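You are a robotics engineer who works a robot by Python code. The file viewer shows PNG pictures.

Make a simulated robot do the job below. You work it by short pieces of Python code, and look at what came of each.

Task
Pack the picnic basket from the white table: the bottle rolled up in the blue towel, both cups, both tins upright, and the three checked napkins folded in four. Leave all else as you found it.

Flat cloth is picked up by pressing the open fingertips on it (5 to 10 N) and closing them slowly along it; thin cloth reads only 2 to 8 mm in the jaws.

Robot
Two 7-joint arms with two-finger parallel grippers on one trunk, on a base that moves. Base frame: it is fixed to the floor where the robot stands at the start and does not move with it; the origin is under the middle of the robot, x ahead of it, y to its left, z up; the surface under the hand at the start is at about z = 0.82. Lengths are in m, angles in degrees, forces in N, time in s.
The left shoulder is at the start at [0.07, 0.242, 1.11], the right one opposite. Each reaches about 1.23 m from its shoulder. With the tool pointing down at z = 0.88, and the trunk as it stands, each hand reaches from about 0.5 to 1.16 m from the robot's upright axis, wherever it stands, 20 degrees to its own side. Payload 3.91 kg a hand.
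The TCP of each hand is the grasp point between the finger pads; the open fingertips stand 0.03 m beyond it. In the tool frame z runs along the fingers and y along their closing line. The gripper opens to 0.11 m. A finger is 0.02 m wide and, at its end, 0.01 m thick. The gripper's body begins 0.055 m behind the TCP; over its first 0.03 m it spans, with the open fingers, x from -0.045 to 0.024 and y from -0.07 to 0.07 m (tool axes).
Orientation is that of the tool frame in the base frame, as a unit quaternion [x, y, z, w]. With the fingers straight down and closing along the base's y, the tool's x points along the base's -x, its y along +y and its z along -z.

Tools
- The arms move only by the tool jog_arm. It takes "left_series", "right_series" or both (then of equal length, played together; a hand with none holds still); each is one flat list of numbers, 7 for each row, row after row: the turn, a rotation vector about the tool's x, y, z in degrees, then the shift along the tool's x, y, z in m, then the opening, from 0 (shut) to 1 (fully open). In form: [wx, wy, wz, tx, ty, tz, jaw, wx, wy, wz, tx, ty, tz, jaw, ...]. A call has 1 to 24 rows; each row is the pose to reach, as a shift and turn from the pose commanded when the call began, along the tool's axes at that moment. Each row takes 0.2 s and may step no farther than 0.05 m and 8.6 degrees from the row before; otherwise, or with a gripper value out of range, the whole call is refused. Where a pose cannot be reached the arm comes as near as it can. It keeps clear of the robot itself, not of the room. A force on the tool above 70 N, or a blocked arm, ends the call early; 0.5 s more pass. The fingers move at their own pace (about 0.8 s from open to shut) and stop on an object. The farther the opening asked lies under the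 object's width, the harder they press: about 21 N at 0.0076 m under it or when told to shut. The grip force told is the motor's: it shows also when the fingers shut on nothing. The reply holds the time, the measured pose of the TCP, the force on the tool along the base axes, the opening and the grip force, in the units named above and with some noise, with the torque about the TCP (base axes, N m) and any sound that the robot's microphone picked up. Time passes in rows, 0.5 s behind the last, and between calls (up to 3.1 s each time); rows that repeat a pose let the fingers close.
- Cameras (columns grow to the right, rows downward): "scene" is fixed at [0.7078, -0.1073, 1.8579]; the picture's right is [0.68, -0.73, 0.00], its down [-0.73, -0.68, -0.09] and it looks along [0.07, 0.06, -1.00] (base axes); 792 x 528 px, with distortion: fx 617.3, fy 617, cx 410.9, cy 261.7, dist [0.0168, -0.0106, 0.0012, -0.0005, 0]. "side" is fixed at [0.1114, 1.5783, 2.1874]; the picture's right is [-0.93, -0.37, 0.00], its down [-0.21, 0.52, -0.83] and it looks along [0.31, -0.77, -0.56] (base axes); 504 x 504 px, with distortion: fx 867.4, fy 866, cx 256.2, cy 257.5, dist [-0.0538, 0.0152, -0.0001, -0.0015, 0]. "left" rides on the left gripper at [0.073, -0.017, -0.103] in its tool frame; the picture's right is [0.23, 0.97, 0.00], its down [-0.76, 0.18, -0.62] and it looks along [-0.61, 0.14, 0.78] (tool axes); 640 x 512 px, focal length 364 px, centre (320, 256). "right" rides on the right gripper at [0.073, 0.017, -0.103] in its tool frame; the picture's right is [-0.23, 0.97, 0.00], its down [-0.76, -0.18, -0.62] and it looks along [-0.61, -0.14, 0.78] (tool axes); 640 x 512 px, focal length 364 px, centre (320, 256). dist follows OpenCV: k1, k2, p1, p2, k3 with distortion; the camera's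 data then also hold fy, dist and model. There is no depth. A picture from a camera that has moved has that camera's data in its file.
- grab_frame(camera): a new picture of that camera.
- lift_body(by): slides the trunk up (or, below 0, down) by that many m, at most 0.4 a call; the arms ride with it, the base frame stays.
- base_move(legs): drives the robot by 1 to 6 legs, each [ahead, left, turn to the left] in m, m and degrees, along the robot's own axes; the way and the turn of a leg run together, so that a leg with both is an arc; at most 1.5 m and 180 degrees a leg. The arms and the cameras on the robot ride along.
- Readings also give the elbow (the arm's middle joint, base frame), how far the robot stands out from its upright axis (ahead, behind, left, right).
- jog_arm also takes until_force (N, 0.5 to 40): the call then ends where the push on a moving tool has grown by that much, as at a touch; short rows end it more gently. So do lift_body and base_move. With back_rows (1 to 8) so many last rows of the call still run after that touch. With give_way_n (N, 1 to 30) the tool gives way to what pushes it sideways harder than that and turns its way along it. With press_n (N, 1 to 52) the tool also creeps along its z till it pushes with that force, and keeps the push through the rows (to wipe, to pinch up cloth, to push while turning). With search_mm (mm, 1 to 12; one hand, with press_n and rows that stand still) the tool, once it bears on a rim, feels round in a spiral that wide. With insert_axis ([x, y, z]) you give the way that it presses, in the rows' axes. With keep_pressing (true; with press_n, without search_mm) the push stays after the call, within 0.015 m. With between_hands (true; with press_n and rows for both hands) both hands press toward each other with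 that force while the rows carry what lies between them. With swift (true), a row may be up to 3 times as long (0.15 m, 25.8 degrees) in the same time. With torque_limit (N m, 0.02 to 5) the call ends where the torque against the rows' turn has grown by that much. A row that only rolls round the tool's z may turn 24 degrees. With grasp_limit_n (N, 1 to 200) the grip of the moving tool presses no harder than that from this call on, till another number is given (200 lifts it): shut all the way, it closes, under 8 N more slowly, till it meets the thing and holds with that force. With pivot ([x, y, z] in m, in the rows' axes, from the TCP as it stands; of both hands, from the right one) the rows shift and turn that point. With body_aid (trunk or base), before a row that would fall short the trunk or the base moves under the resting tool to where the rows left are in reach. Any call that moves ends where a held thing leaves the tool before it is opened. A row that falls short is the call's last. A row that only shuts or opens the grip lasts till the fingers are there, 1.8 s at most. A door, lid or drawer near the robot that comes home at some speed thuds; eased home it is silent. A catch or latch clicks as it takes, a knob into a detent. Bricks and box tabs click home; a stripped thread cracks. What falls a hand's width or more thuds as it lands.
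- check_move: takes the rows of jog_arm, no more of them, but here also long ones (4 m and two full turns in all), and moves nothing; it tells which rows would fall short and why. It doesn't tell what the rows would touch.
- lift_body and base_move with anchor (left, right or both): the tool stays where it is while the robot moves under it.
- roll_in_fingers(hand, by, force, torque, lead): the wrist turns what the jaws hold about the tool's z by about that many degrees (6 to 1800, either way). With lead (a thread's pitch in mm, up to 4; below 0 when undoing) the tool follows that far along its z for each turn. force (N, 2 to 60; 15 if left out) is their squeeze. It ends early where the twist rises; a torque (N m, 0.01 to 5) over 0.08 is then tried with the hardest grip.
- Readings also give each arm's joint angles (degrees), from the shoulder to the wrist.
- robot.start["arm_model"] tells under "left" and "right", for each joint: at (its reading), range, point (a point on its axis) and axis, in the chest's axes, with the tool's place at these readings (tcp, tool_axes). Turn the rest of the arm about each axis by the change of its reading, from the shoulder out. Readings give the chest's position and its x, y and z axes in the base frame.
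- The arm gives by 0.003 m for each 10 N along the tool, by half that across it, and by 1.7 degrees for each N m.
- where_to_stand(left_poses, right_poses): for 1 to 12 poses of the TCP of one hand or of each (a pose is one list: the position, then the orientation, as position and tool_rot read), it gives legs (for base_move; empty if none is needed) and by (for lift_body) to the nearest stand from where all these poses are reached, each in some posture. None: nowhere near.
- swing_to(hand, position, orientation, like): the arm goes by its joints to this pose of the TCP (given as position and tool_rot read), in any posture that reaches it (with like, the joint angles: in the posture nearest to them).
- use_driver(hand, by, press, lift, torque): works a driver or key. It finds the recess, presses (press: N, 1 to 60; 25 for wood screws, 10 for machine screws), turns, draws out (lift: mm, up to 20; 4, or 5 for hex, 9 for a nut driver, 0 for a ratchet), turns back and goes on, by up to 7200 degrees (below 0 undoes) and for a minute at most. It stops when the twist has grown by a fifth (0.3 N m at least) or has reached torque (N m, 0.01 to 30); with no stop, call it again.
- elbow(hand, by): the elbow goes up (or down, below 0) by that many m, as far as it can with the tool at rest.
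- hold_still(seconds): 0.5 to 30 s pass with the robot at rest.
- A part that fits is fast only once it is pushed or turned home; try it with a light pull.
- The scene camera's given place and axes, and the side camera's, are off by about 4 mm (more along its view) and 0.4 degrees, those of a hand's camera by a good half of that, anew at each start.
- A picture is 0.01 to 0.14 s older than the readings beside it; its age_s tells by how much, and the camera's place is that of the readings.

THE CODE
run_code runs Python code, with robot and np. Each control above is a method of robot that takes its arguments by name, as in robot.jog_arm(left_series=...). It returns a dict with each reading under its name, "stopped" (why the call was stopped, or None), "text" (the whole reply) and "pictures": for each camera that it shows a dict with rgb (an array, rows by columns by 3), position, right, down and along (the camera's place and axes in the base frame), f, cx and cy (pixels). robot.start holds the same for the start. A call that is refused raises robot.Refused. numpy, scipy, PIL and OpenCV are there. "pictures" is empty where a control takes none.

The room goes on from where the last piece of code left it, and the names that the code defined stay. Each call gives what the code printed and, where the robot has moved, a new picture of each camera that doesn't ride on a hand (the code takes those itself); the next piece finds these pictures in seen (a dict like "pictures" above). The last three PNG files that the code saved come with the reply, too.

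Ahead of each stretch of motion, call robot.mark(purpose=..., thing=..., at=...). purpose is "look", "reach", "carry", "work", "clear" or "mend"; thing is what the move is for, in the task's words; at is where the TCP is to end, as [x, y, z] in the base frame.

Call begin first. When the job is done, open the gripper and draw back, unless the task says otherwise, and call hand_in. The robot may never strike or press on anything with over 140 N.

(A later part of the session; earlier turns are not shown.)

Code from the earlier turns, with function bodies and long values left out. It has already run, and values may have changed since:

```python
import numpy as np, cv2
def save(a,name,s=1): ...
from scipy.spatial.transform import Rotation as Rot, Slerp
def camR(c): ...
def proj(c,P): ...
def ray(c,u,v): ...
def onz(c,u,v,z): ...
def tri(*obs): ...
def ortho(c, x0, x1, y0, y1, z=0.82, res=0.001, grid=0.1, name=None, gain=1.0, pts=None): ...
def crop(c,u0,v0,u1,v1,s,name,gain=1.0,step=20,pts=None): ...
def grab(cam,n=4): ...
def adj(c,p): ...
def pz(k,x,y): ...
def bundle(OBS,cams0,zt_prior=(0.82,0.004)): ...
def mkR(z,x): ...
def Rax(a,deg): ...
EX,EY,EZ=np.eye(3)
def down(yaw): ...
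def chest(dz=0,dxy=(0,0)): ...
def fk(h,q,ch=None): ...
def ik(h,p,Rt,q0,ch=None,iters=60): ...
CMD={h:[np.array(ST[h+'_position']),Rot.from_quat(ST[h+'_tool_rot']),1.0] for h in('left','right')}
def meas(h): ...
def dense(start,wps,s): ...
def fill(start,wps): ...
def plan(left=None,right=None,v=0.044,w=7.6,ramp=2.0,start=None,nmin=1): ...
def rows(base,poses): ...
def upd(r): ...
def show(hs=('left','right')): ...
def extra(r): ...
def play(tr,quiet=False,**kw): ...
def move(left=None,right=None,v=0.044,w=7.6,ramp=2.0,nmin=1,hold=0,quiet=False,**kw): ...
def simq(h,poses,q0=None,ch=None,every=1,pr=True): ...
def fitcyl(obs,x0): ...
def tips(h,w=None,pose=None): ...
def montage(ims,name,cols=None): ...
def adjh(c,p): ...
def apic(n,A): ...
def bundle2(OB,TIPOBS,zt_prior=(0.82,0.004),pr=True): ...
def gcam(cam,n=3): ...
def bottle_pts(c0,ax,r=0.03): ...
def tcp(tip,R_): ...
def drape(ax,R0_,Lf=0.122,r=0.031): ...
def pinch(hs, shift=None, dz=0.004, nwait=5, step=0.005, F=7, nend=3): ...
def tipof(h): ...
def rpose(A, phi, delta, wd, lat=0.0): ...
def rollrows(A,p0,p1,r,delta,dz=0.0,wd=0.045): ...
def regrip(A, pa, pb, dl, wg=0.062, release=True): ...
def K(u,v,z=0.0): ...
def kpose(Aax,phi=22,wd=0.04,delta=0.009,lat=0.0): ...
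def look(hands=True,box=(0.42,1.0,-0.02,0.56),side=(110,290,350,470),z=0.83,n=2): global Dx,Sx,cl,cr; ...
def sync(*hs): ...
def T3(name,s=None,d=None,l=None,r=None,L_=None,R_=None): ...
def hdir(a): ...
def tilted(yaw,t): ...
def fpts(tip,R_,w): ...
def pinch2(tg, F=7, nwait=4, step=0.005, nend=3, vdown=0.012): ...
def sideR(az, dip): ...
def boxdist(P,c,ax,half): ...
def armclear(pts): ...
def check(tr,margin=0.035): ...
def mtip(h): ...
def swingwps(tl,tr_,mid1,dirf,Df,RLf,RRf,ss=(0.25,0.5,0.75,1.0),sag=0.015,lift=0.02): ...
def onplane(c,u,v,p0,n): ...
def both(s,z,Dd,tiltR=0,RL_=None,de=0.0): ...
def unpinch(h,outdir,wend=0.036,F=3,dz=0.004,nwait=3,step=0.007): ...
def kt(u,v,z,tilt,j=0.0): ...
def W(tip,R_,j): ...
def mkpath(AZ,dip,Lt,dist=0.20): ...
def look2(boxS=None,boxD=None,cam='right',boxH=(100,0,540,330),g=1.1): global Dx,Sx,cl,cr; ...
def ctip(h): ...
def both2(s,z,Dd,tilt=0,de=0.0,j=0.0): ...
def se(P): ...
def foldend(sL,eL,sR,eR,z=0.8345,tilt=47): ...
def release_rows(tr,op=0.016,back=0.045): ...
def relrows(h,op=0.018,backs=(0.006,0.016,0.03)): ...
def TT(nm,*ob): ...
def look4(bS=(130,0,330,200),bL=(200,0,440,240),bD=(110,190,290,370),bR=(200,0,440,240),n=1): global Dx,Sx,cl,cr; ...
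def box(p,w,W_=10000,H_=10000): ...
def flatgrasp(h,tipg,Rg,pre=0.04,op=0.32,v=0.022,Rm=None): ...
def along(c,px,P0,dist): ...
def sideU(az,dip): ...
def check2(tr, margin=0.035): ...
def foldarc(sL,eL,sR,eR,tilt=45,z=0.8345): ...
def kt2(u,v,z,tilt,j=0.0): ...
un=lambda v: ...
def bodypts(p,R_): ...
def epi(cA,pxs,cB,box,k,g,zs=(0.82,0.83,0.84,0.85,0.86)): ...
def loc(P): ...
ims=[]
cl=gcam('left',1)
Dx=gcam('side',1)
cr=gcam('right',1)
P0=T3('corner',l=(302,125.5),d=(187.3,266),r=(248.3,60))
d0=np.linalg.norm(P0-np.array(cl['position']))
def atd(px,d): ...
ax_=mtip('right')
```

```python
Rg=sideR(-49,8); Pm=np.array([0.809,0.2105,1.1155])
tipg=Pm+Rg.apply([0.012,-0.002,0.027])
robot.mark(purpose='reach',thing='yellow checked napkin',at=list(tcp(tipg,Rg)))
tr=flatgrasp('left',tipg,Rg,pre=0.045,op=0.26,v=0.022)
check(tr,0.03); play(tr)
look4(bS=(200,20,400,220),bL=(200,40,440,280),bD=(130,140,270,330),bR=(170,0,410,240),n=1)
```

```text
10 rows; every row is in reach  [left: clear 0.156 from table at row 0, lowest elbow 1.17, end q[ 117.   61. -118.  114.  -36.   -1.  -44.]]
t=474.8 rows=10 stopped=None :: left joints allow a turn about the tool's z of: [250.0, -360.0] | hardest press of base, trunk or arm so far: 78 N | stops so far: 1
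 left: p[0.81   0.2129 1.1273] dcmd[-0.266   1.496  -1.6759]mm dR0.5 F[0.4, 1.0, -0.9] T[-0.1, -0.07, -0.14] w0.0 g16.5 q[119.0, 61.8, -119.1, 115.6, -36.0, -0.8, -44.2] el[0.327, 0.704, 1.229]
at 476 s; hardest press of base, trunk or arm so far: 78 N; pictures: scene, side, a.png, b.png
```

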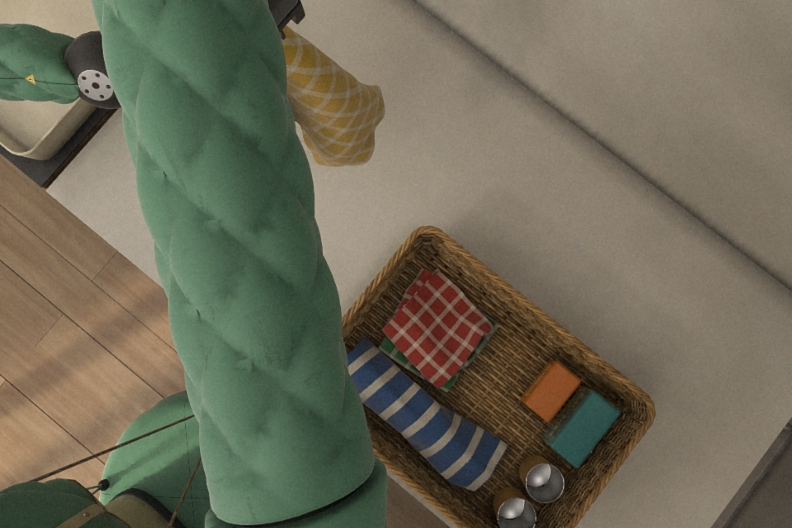

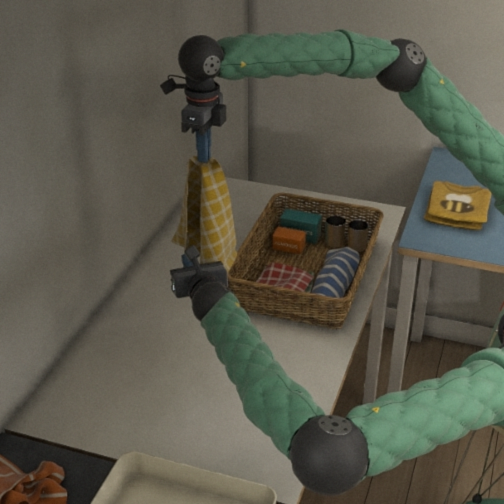

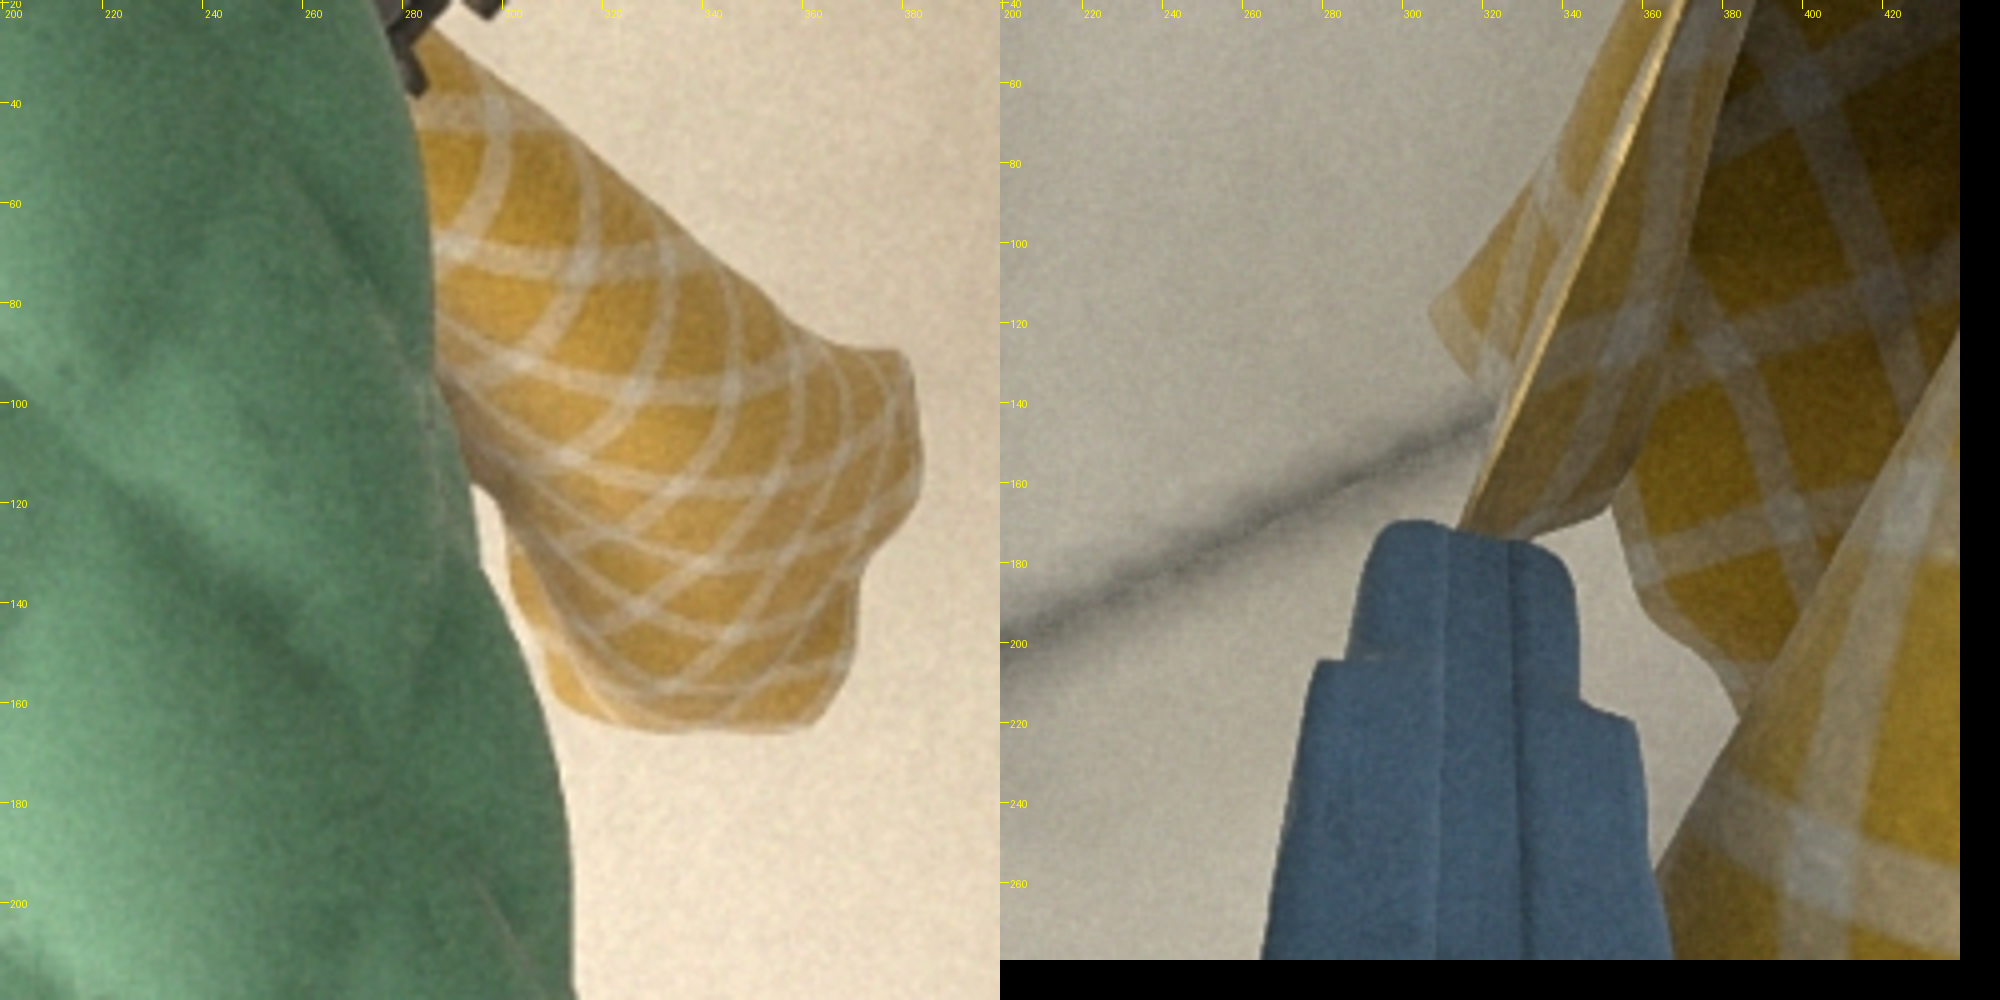

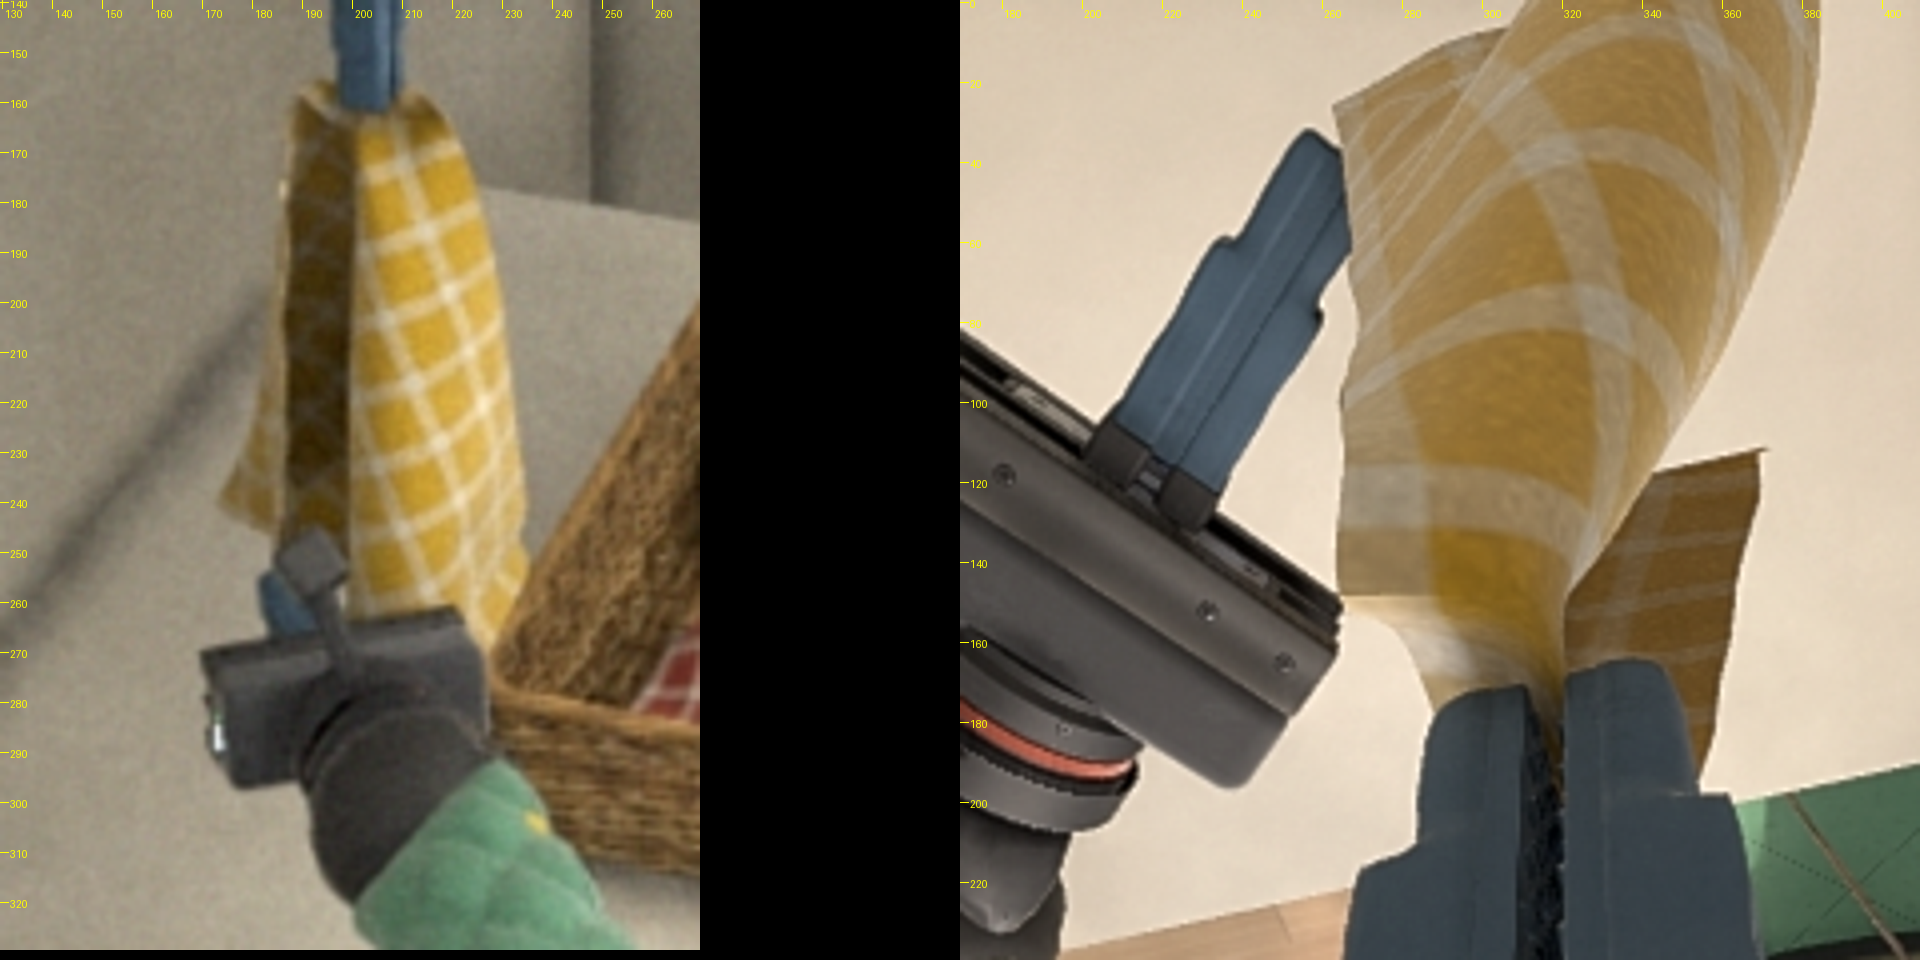

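```python
cl=gcam('left',1); Dx=gcam('side',1); cr=gcam('right',1)
montage([crop(cl,270,60,400,230,5,None,1.5,step=10),crop(cr,220,0,320,100,8,None,1.1,step=10)],'c.png')
print(mtip('left'),proj(cr,mtip('left')))
for z in(1.11,1.116,1.122,1.13): 
    Q=onz(cr,262.5,25.5,z); print(Q.round(4),np.round(proj(cl,Q),1),meas('left')[1].inv().apply(Q-mtip('left')).round(4),np.linalg.norm(Q-mtip('right')).round(4))
```

```text
[0.8295 0.1905 1.1231] [265.949   37.7341]
[0.8375 0.1929 1.11  ] [291.4 209.9] [-0.0126 -0.0076  0.0052] 0.2457
[0.838 0.192 1.116] [294.3 198. ] [-0.0065 -0.0074  0.0054] 0.2398
[0.8385 0.191  1.122 ] [297.4 185.6] [-0.0004 -0.0072  0.0056] 0.2339
[0.8392 0.1898 1.13  ] [301.8 168.2] [ 0.0077 -0.0069  0.0059] 0.2261
at 476 s; hardest press of base, trunk or arm so far: 78 N; pictures: c.png
```

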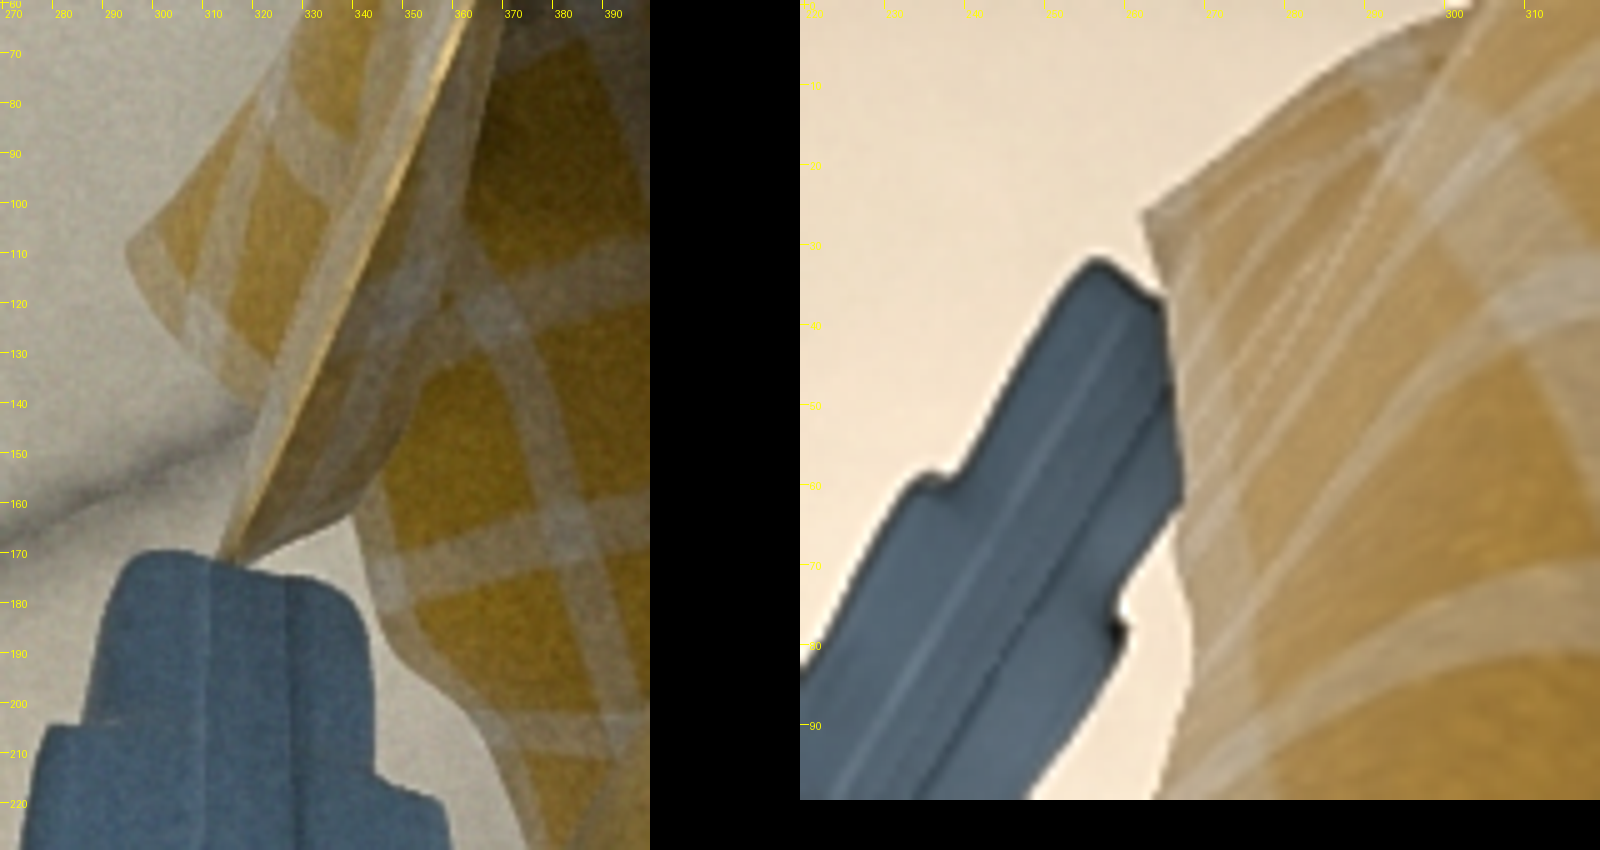

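```python
t_=ctip('left'); Rg2=sideR(-52,8)
robot.mark(purpose='mend',thing='yellow checked napkin',at=list(tcp(t_+Rg.apply([0,-0.007,-0.002]),Rg2)))
def lp(y,z,R_,op): return [tcp(t_+Rg.apply([0,y,z]),R_),R_,op/0.11]
tr={'left':[lp(-0.002,-0.007,Rg,0.006),lp(-0.005,-0.014,Rg2,0.027),lp(-0.007,-0.016,Rg2,0.027),lp(-0.007,-0.014,Rg2,0.027),lp(-0.007,-0.011,Rg2,0.027),lp(-0.007,-0.008,Rg2,0.027),lp(-0.007,-0.005,Rg2,0.027),lp(-0.007,-0.002,Rg2,0.027)]}
check(tr,0.03); play(tr)
ims=[]
for i in range(2):
    cl=gcam('left',1); cr=gcam('right',1); ims+=[crop(cl,230,90,420,290,2,None,1.5,step=20),crop(cr,205,0,305,100,4,None,1.1,step=10)]
    if i==0: r=robot.hold_still(seconds=1.0); upd(r)
montage(ims,'c.png')
```

```text
8 rows; every row is in reach  [left: clear 0.156 from table at row 7, lowest elbow 1.18, end q[ 109.   63. -108.  112.  -37.    6.  -46.]]
t=478.5 rows=8 stopped=None :: left joints allow a turn about the tool's z of: [160.0, -320.0] | hardest press of base, trunk or arm so far: 78 N | stops so far: 1
 left: p[0.8147 0.2198 1.128 ] dcmd[-0.7497  1.3195 -1.2543]mm dR0.2 F[0.2, 0.9, -0.6] T[-0.08, -0.04, -0.1] w0.027 g0.0 q[111.0, 63.5, -109.4, 113.6, -37.0, 5.3, -45.9] el[0.329, 0.711, 1.193]
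at 480 s; hardest press of base, trunk or arm so far: 78 N; pictures: scene, side, c.png
```

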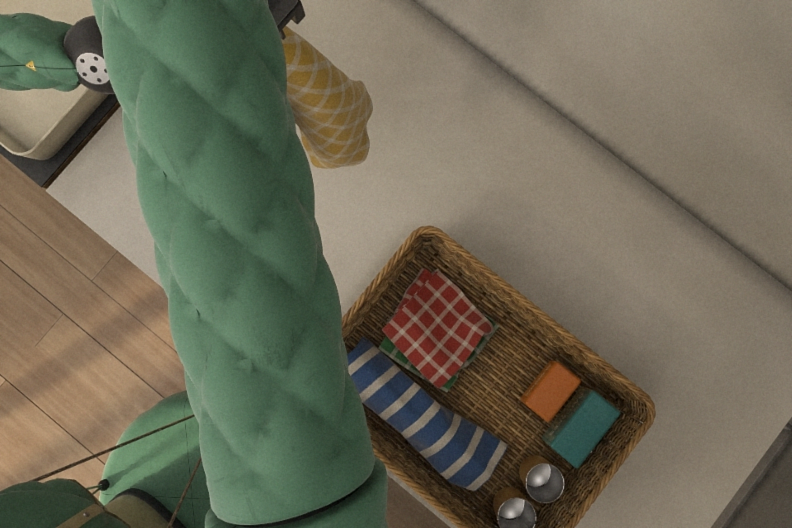

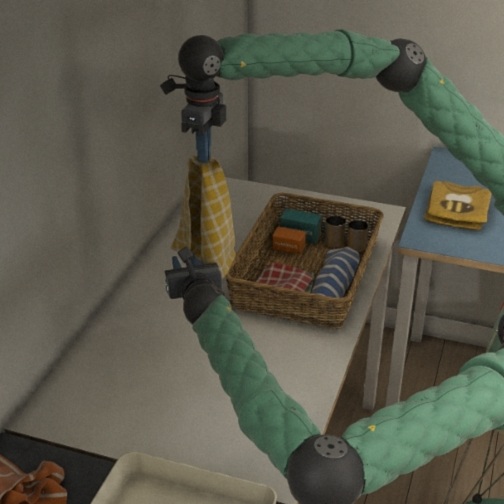

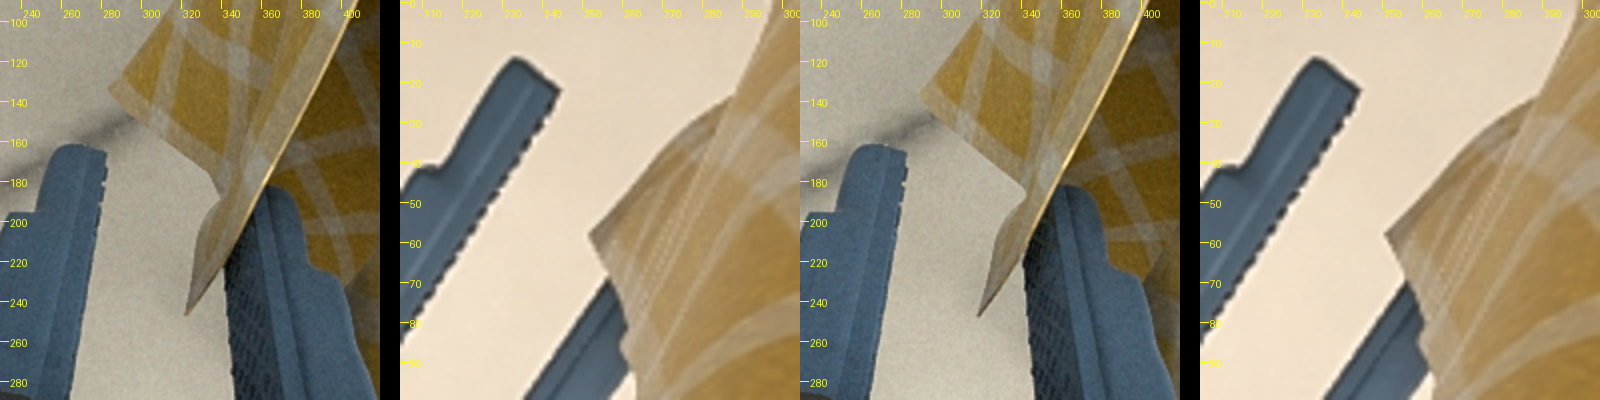

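```python
Q=T3('corner',l=(318.5,247.5),r=(251,58))
Rl=meas('left')[1]; print(Rl.inv().apply(Q-mtip('left')).round(4))
for q in along(cl,(351,178),Q,0.0293): print('up',Rl.inv().apply(q-mtip('left')).round(4))
Q2=T3('bottom 1 cell',l=(329,203),r=(273,34)); print(Rl.inv().apply(Q2-mtip('left')).round(4))
```

```text
corner [0.8163 0.2097 1.1145] [[1.4, 0.4], [-0.4, -0.5]]
[-0.012   0.0052 -0.0194]
up [ 0.0147  0.0111 -0.0082]
up [ 0.0147  0.0111 -0.0082]
bottom 1 cell [0.8307 0.1851 1.1154] [[1.2, 0.3], [-0.5, -0.6]]
[-0.0072  0.0088  0.0084]
at 480 s; hardest press of base, trunk or arm so far: 78 N; pictures: none, as the robot has not moved
```

```python
t_=ctip('left'); R0_=CMD['left'][1]; Rg3=sideR(-52,18); sl=Slerp([0,1],Rot.concatenate([R0_,Rg3]))
robot.mark(purpose='reach',thing='yellow checked napkin',at=list(tcp(t_+R0_.apply([-0.002,0.006,0.008]),Rg3)))
def lp(x,y,z,f,op): return [tcp(t_+R0_.apply([x,y,z]),sl(f)),sl(f),op/0.11]
tr={'left':[lp(0,0.002,0.002,0.3,0.027),lp(-0.001,0.004,0.005,0.7,0.027),lp(-0.002,0.004,0.008,1,0.027),lp(-0.002,0.005,0.008,1,0.027),lp(-0.002,0.007,0.008,1,0),lp(-0.002,0.007,0.008,1,0),lp(-0.002,0.007,0.008,1,0)]}
check(tr,0.03); play(tr)
look4(bS=(200,20,400,220),bL=(200,40,440,280),bD=(130,140,270,330),bR=(170,0,410,240),n=1)
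```

```text
7 rows; every row is in reach  [left: clear 0.156 from table at row 0, lowest elbow 1.22, end q[ 127.   57. -127.  112.  -38.    8.  -37.]]
t=481.5 rows=7 stopped=None :: left joints allow a turn about the tool's z of: [160.0, -290.0] | hardest press of base, trunk or arm so far: 78 N | stops so far: 1
 left: p[0.8147 0.208  1.1302] dcmd[-0.6639  0.7795 -1.0557]mm dR0.4 F[0.4, 0.6, -0.8] T[-0.1, -0.05, -0.09] w0.0019 g20.8 q[128.7, 57.2, -128.4, 112.9, -39.1, 8.1, -36.1] el[0.332, 0.682, 1.287]
at 482 s; hardest press of base, trunk or arm so far: 78 N; pictures: scene, side, a.png, b.png
```

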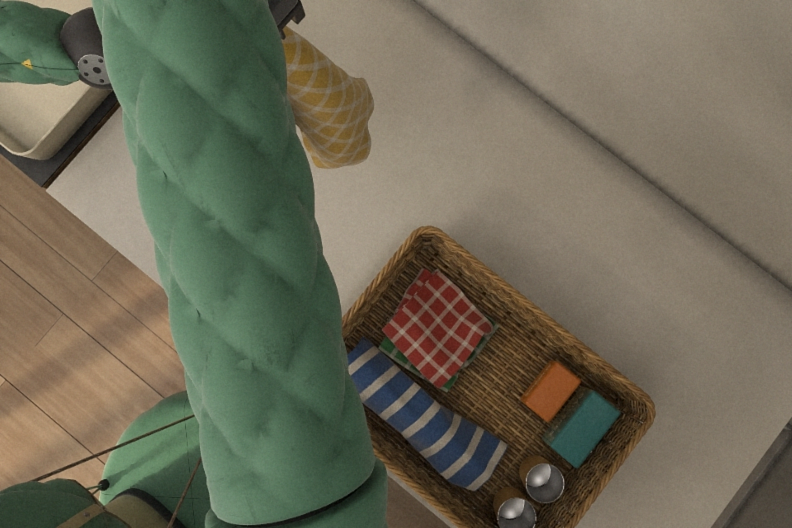

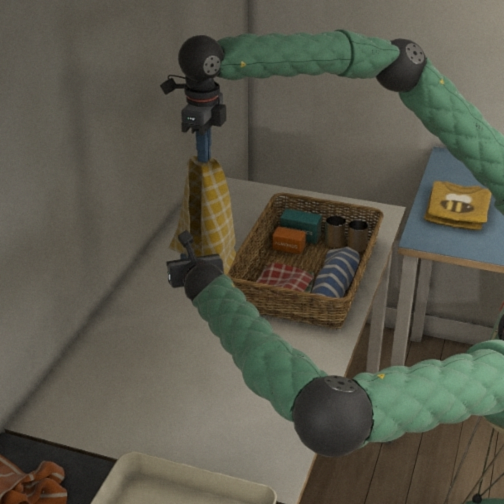

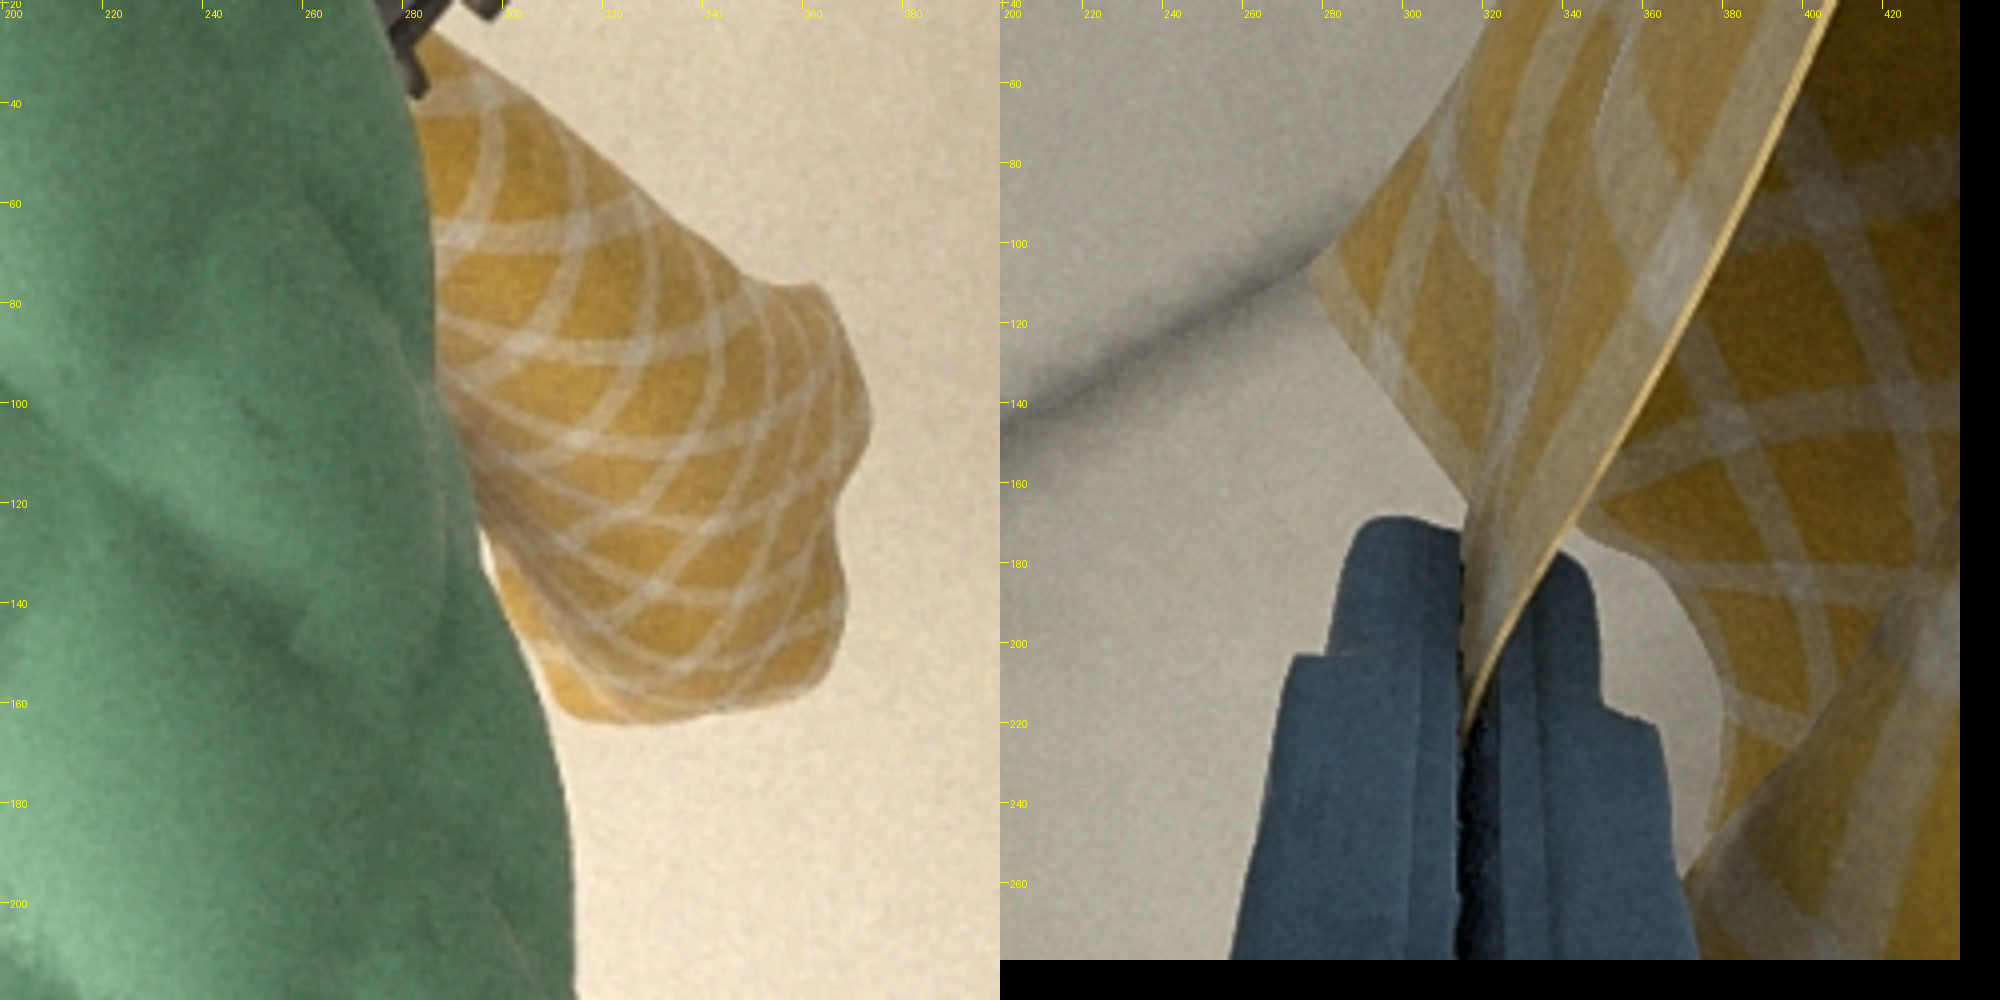

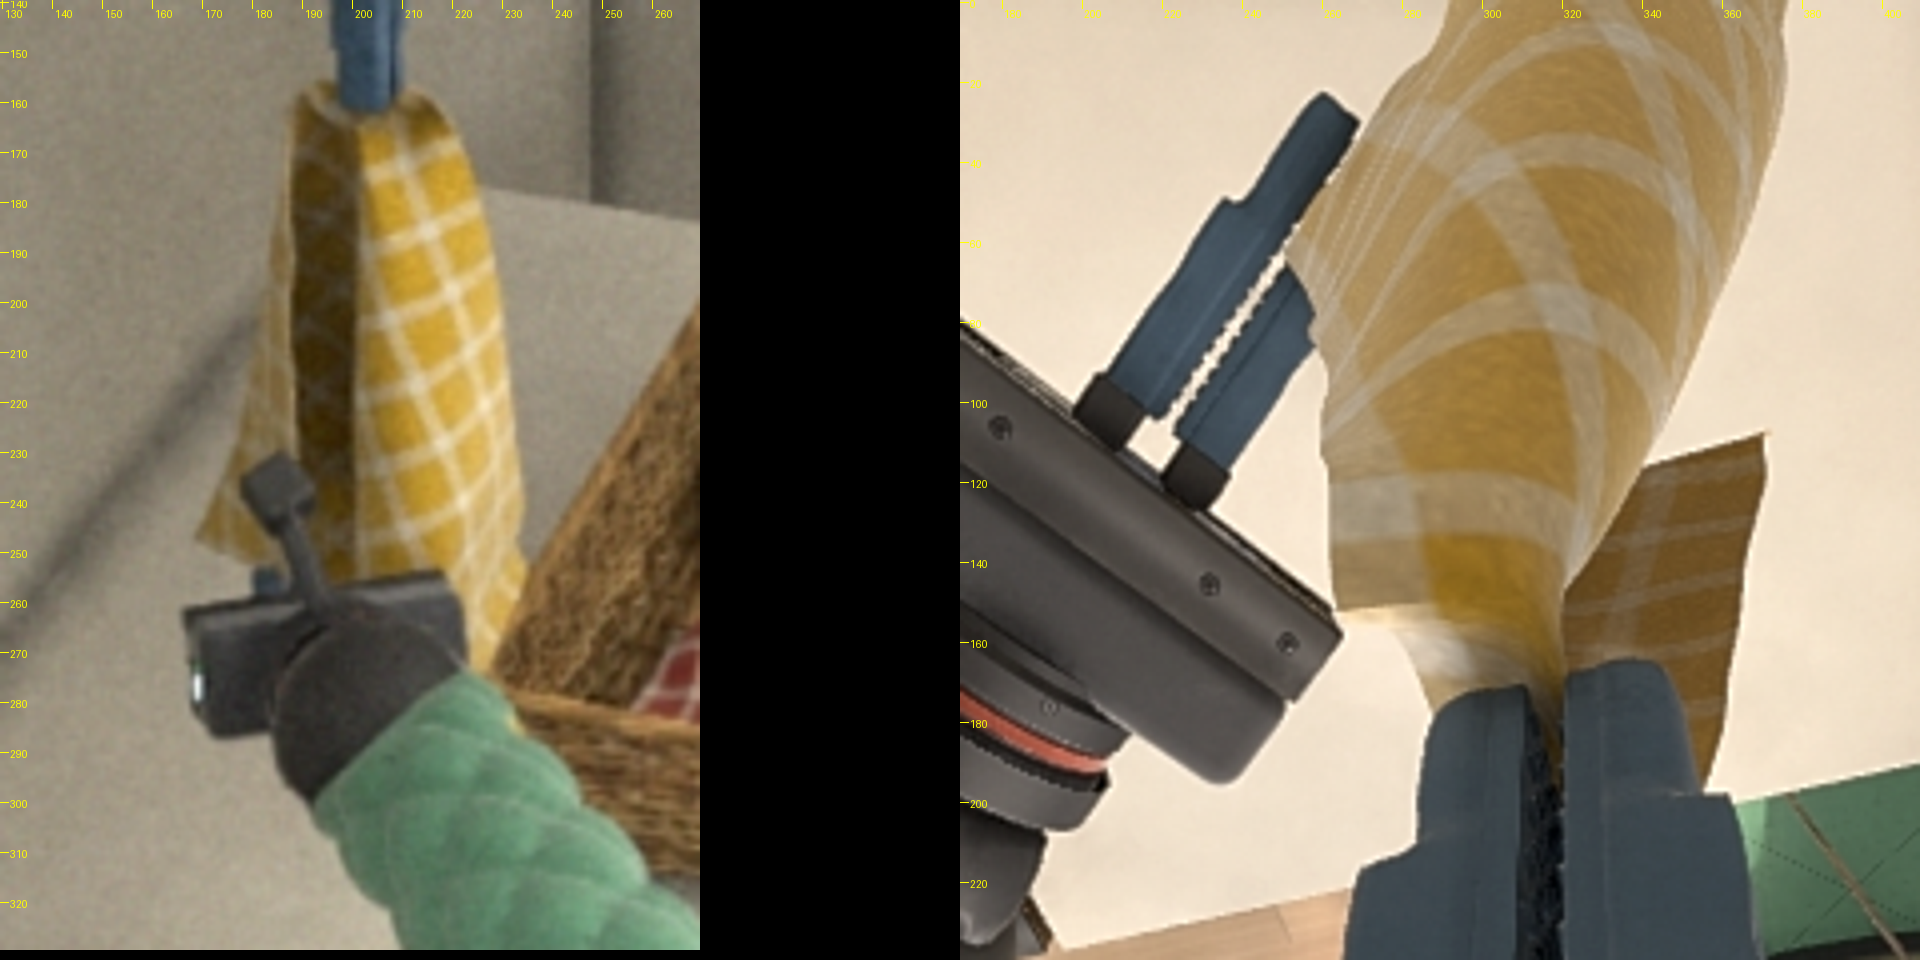

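```python
MA=15; m_=hdir(MA); e_=hdir(MA+90); mid=np.array([0.775,0.215,0.0]); RLf=down(105); RRf=down(-75)
robot.mark(purpose='work',thing='yellow checked napkin',at=list(mid+EZ*1.155+e_*0.127))
wl,wr=swingwps(ctip('left'),ctip('right'),mid+EZ*1.128+m_*0.01,un(e_+EZ*0.04),0.252,RLf,RRf,sag=0.012,lift=0.035)
tr=plan(left=wl,right=wr,v=0.028,w=6.5,ramp=3)
check(tr,0.03); play(tr)
look4(bS=(130,20,430,320),bL=(120,0,520,330),bD=(100,200,300,400),bR=(120,0,520,330),n=1)
```

```text
19 rows; every row is in reach  [left: clear 0.156 from table at row 0, lowest elbow 1.28, end q[ 147.   41. -144.   99.  -52.   77.  -41.]] [right: clear 0.158 from table at row 18, lowest elbow 1.32, end q[113.  14. -99.  79. -67.  92. -42.]]
t=487.4 rows=19 stopped=None :: left joints allow a turn about the tool's z of: [140.0, -210.0] | right joints allow a turn about the tool's z of: [240.0, -130.0] | hardest press of base, trunk or arm so far: 78 N | stops so far: 1
 left: p[0.7522 0.3399 1.1623] dcmd[ 0.1259  0.7024 -0.736 ]mm dR0.2 F[0.3, 0.2, -0.5] T[-0.02, 0.03, 0.03] w0.0019 g20.8 q[135.7, 50.6, -124.1, 100.8, -63.5, 88.5, -33.6] el[0.341, 0.641, 1.355]
 right: p[0.8152 0.0948 1.1506] dcmd[-2.0444 -1.1788 -2.364 ]mm dR0.4 F[-0.5, -0.3, -0.2] T[0.05, -0.06, -0.01] w0.0024 g4.0 q[113.9, 14.9, -98.2, 81.1, -67.5, 91.4, -40.5] el[0.558, -0.346, 1.318]
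at 488 s; hardest press of base, trunk or arm so far: 78 N; pictures: scene, side, a.png, b.png
```

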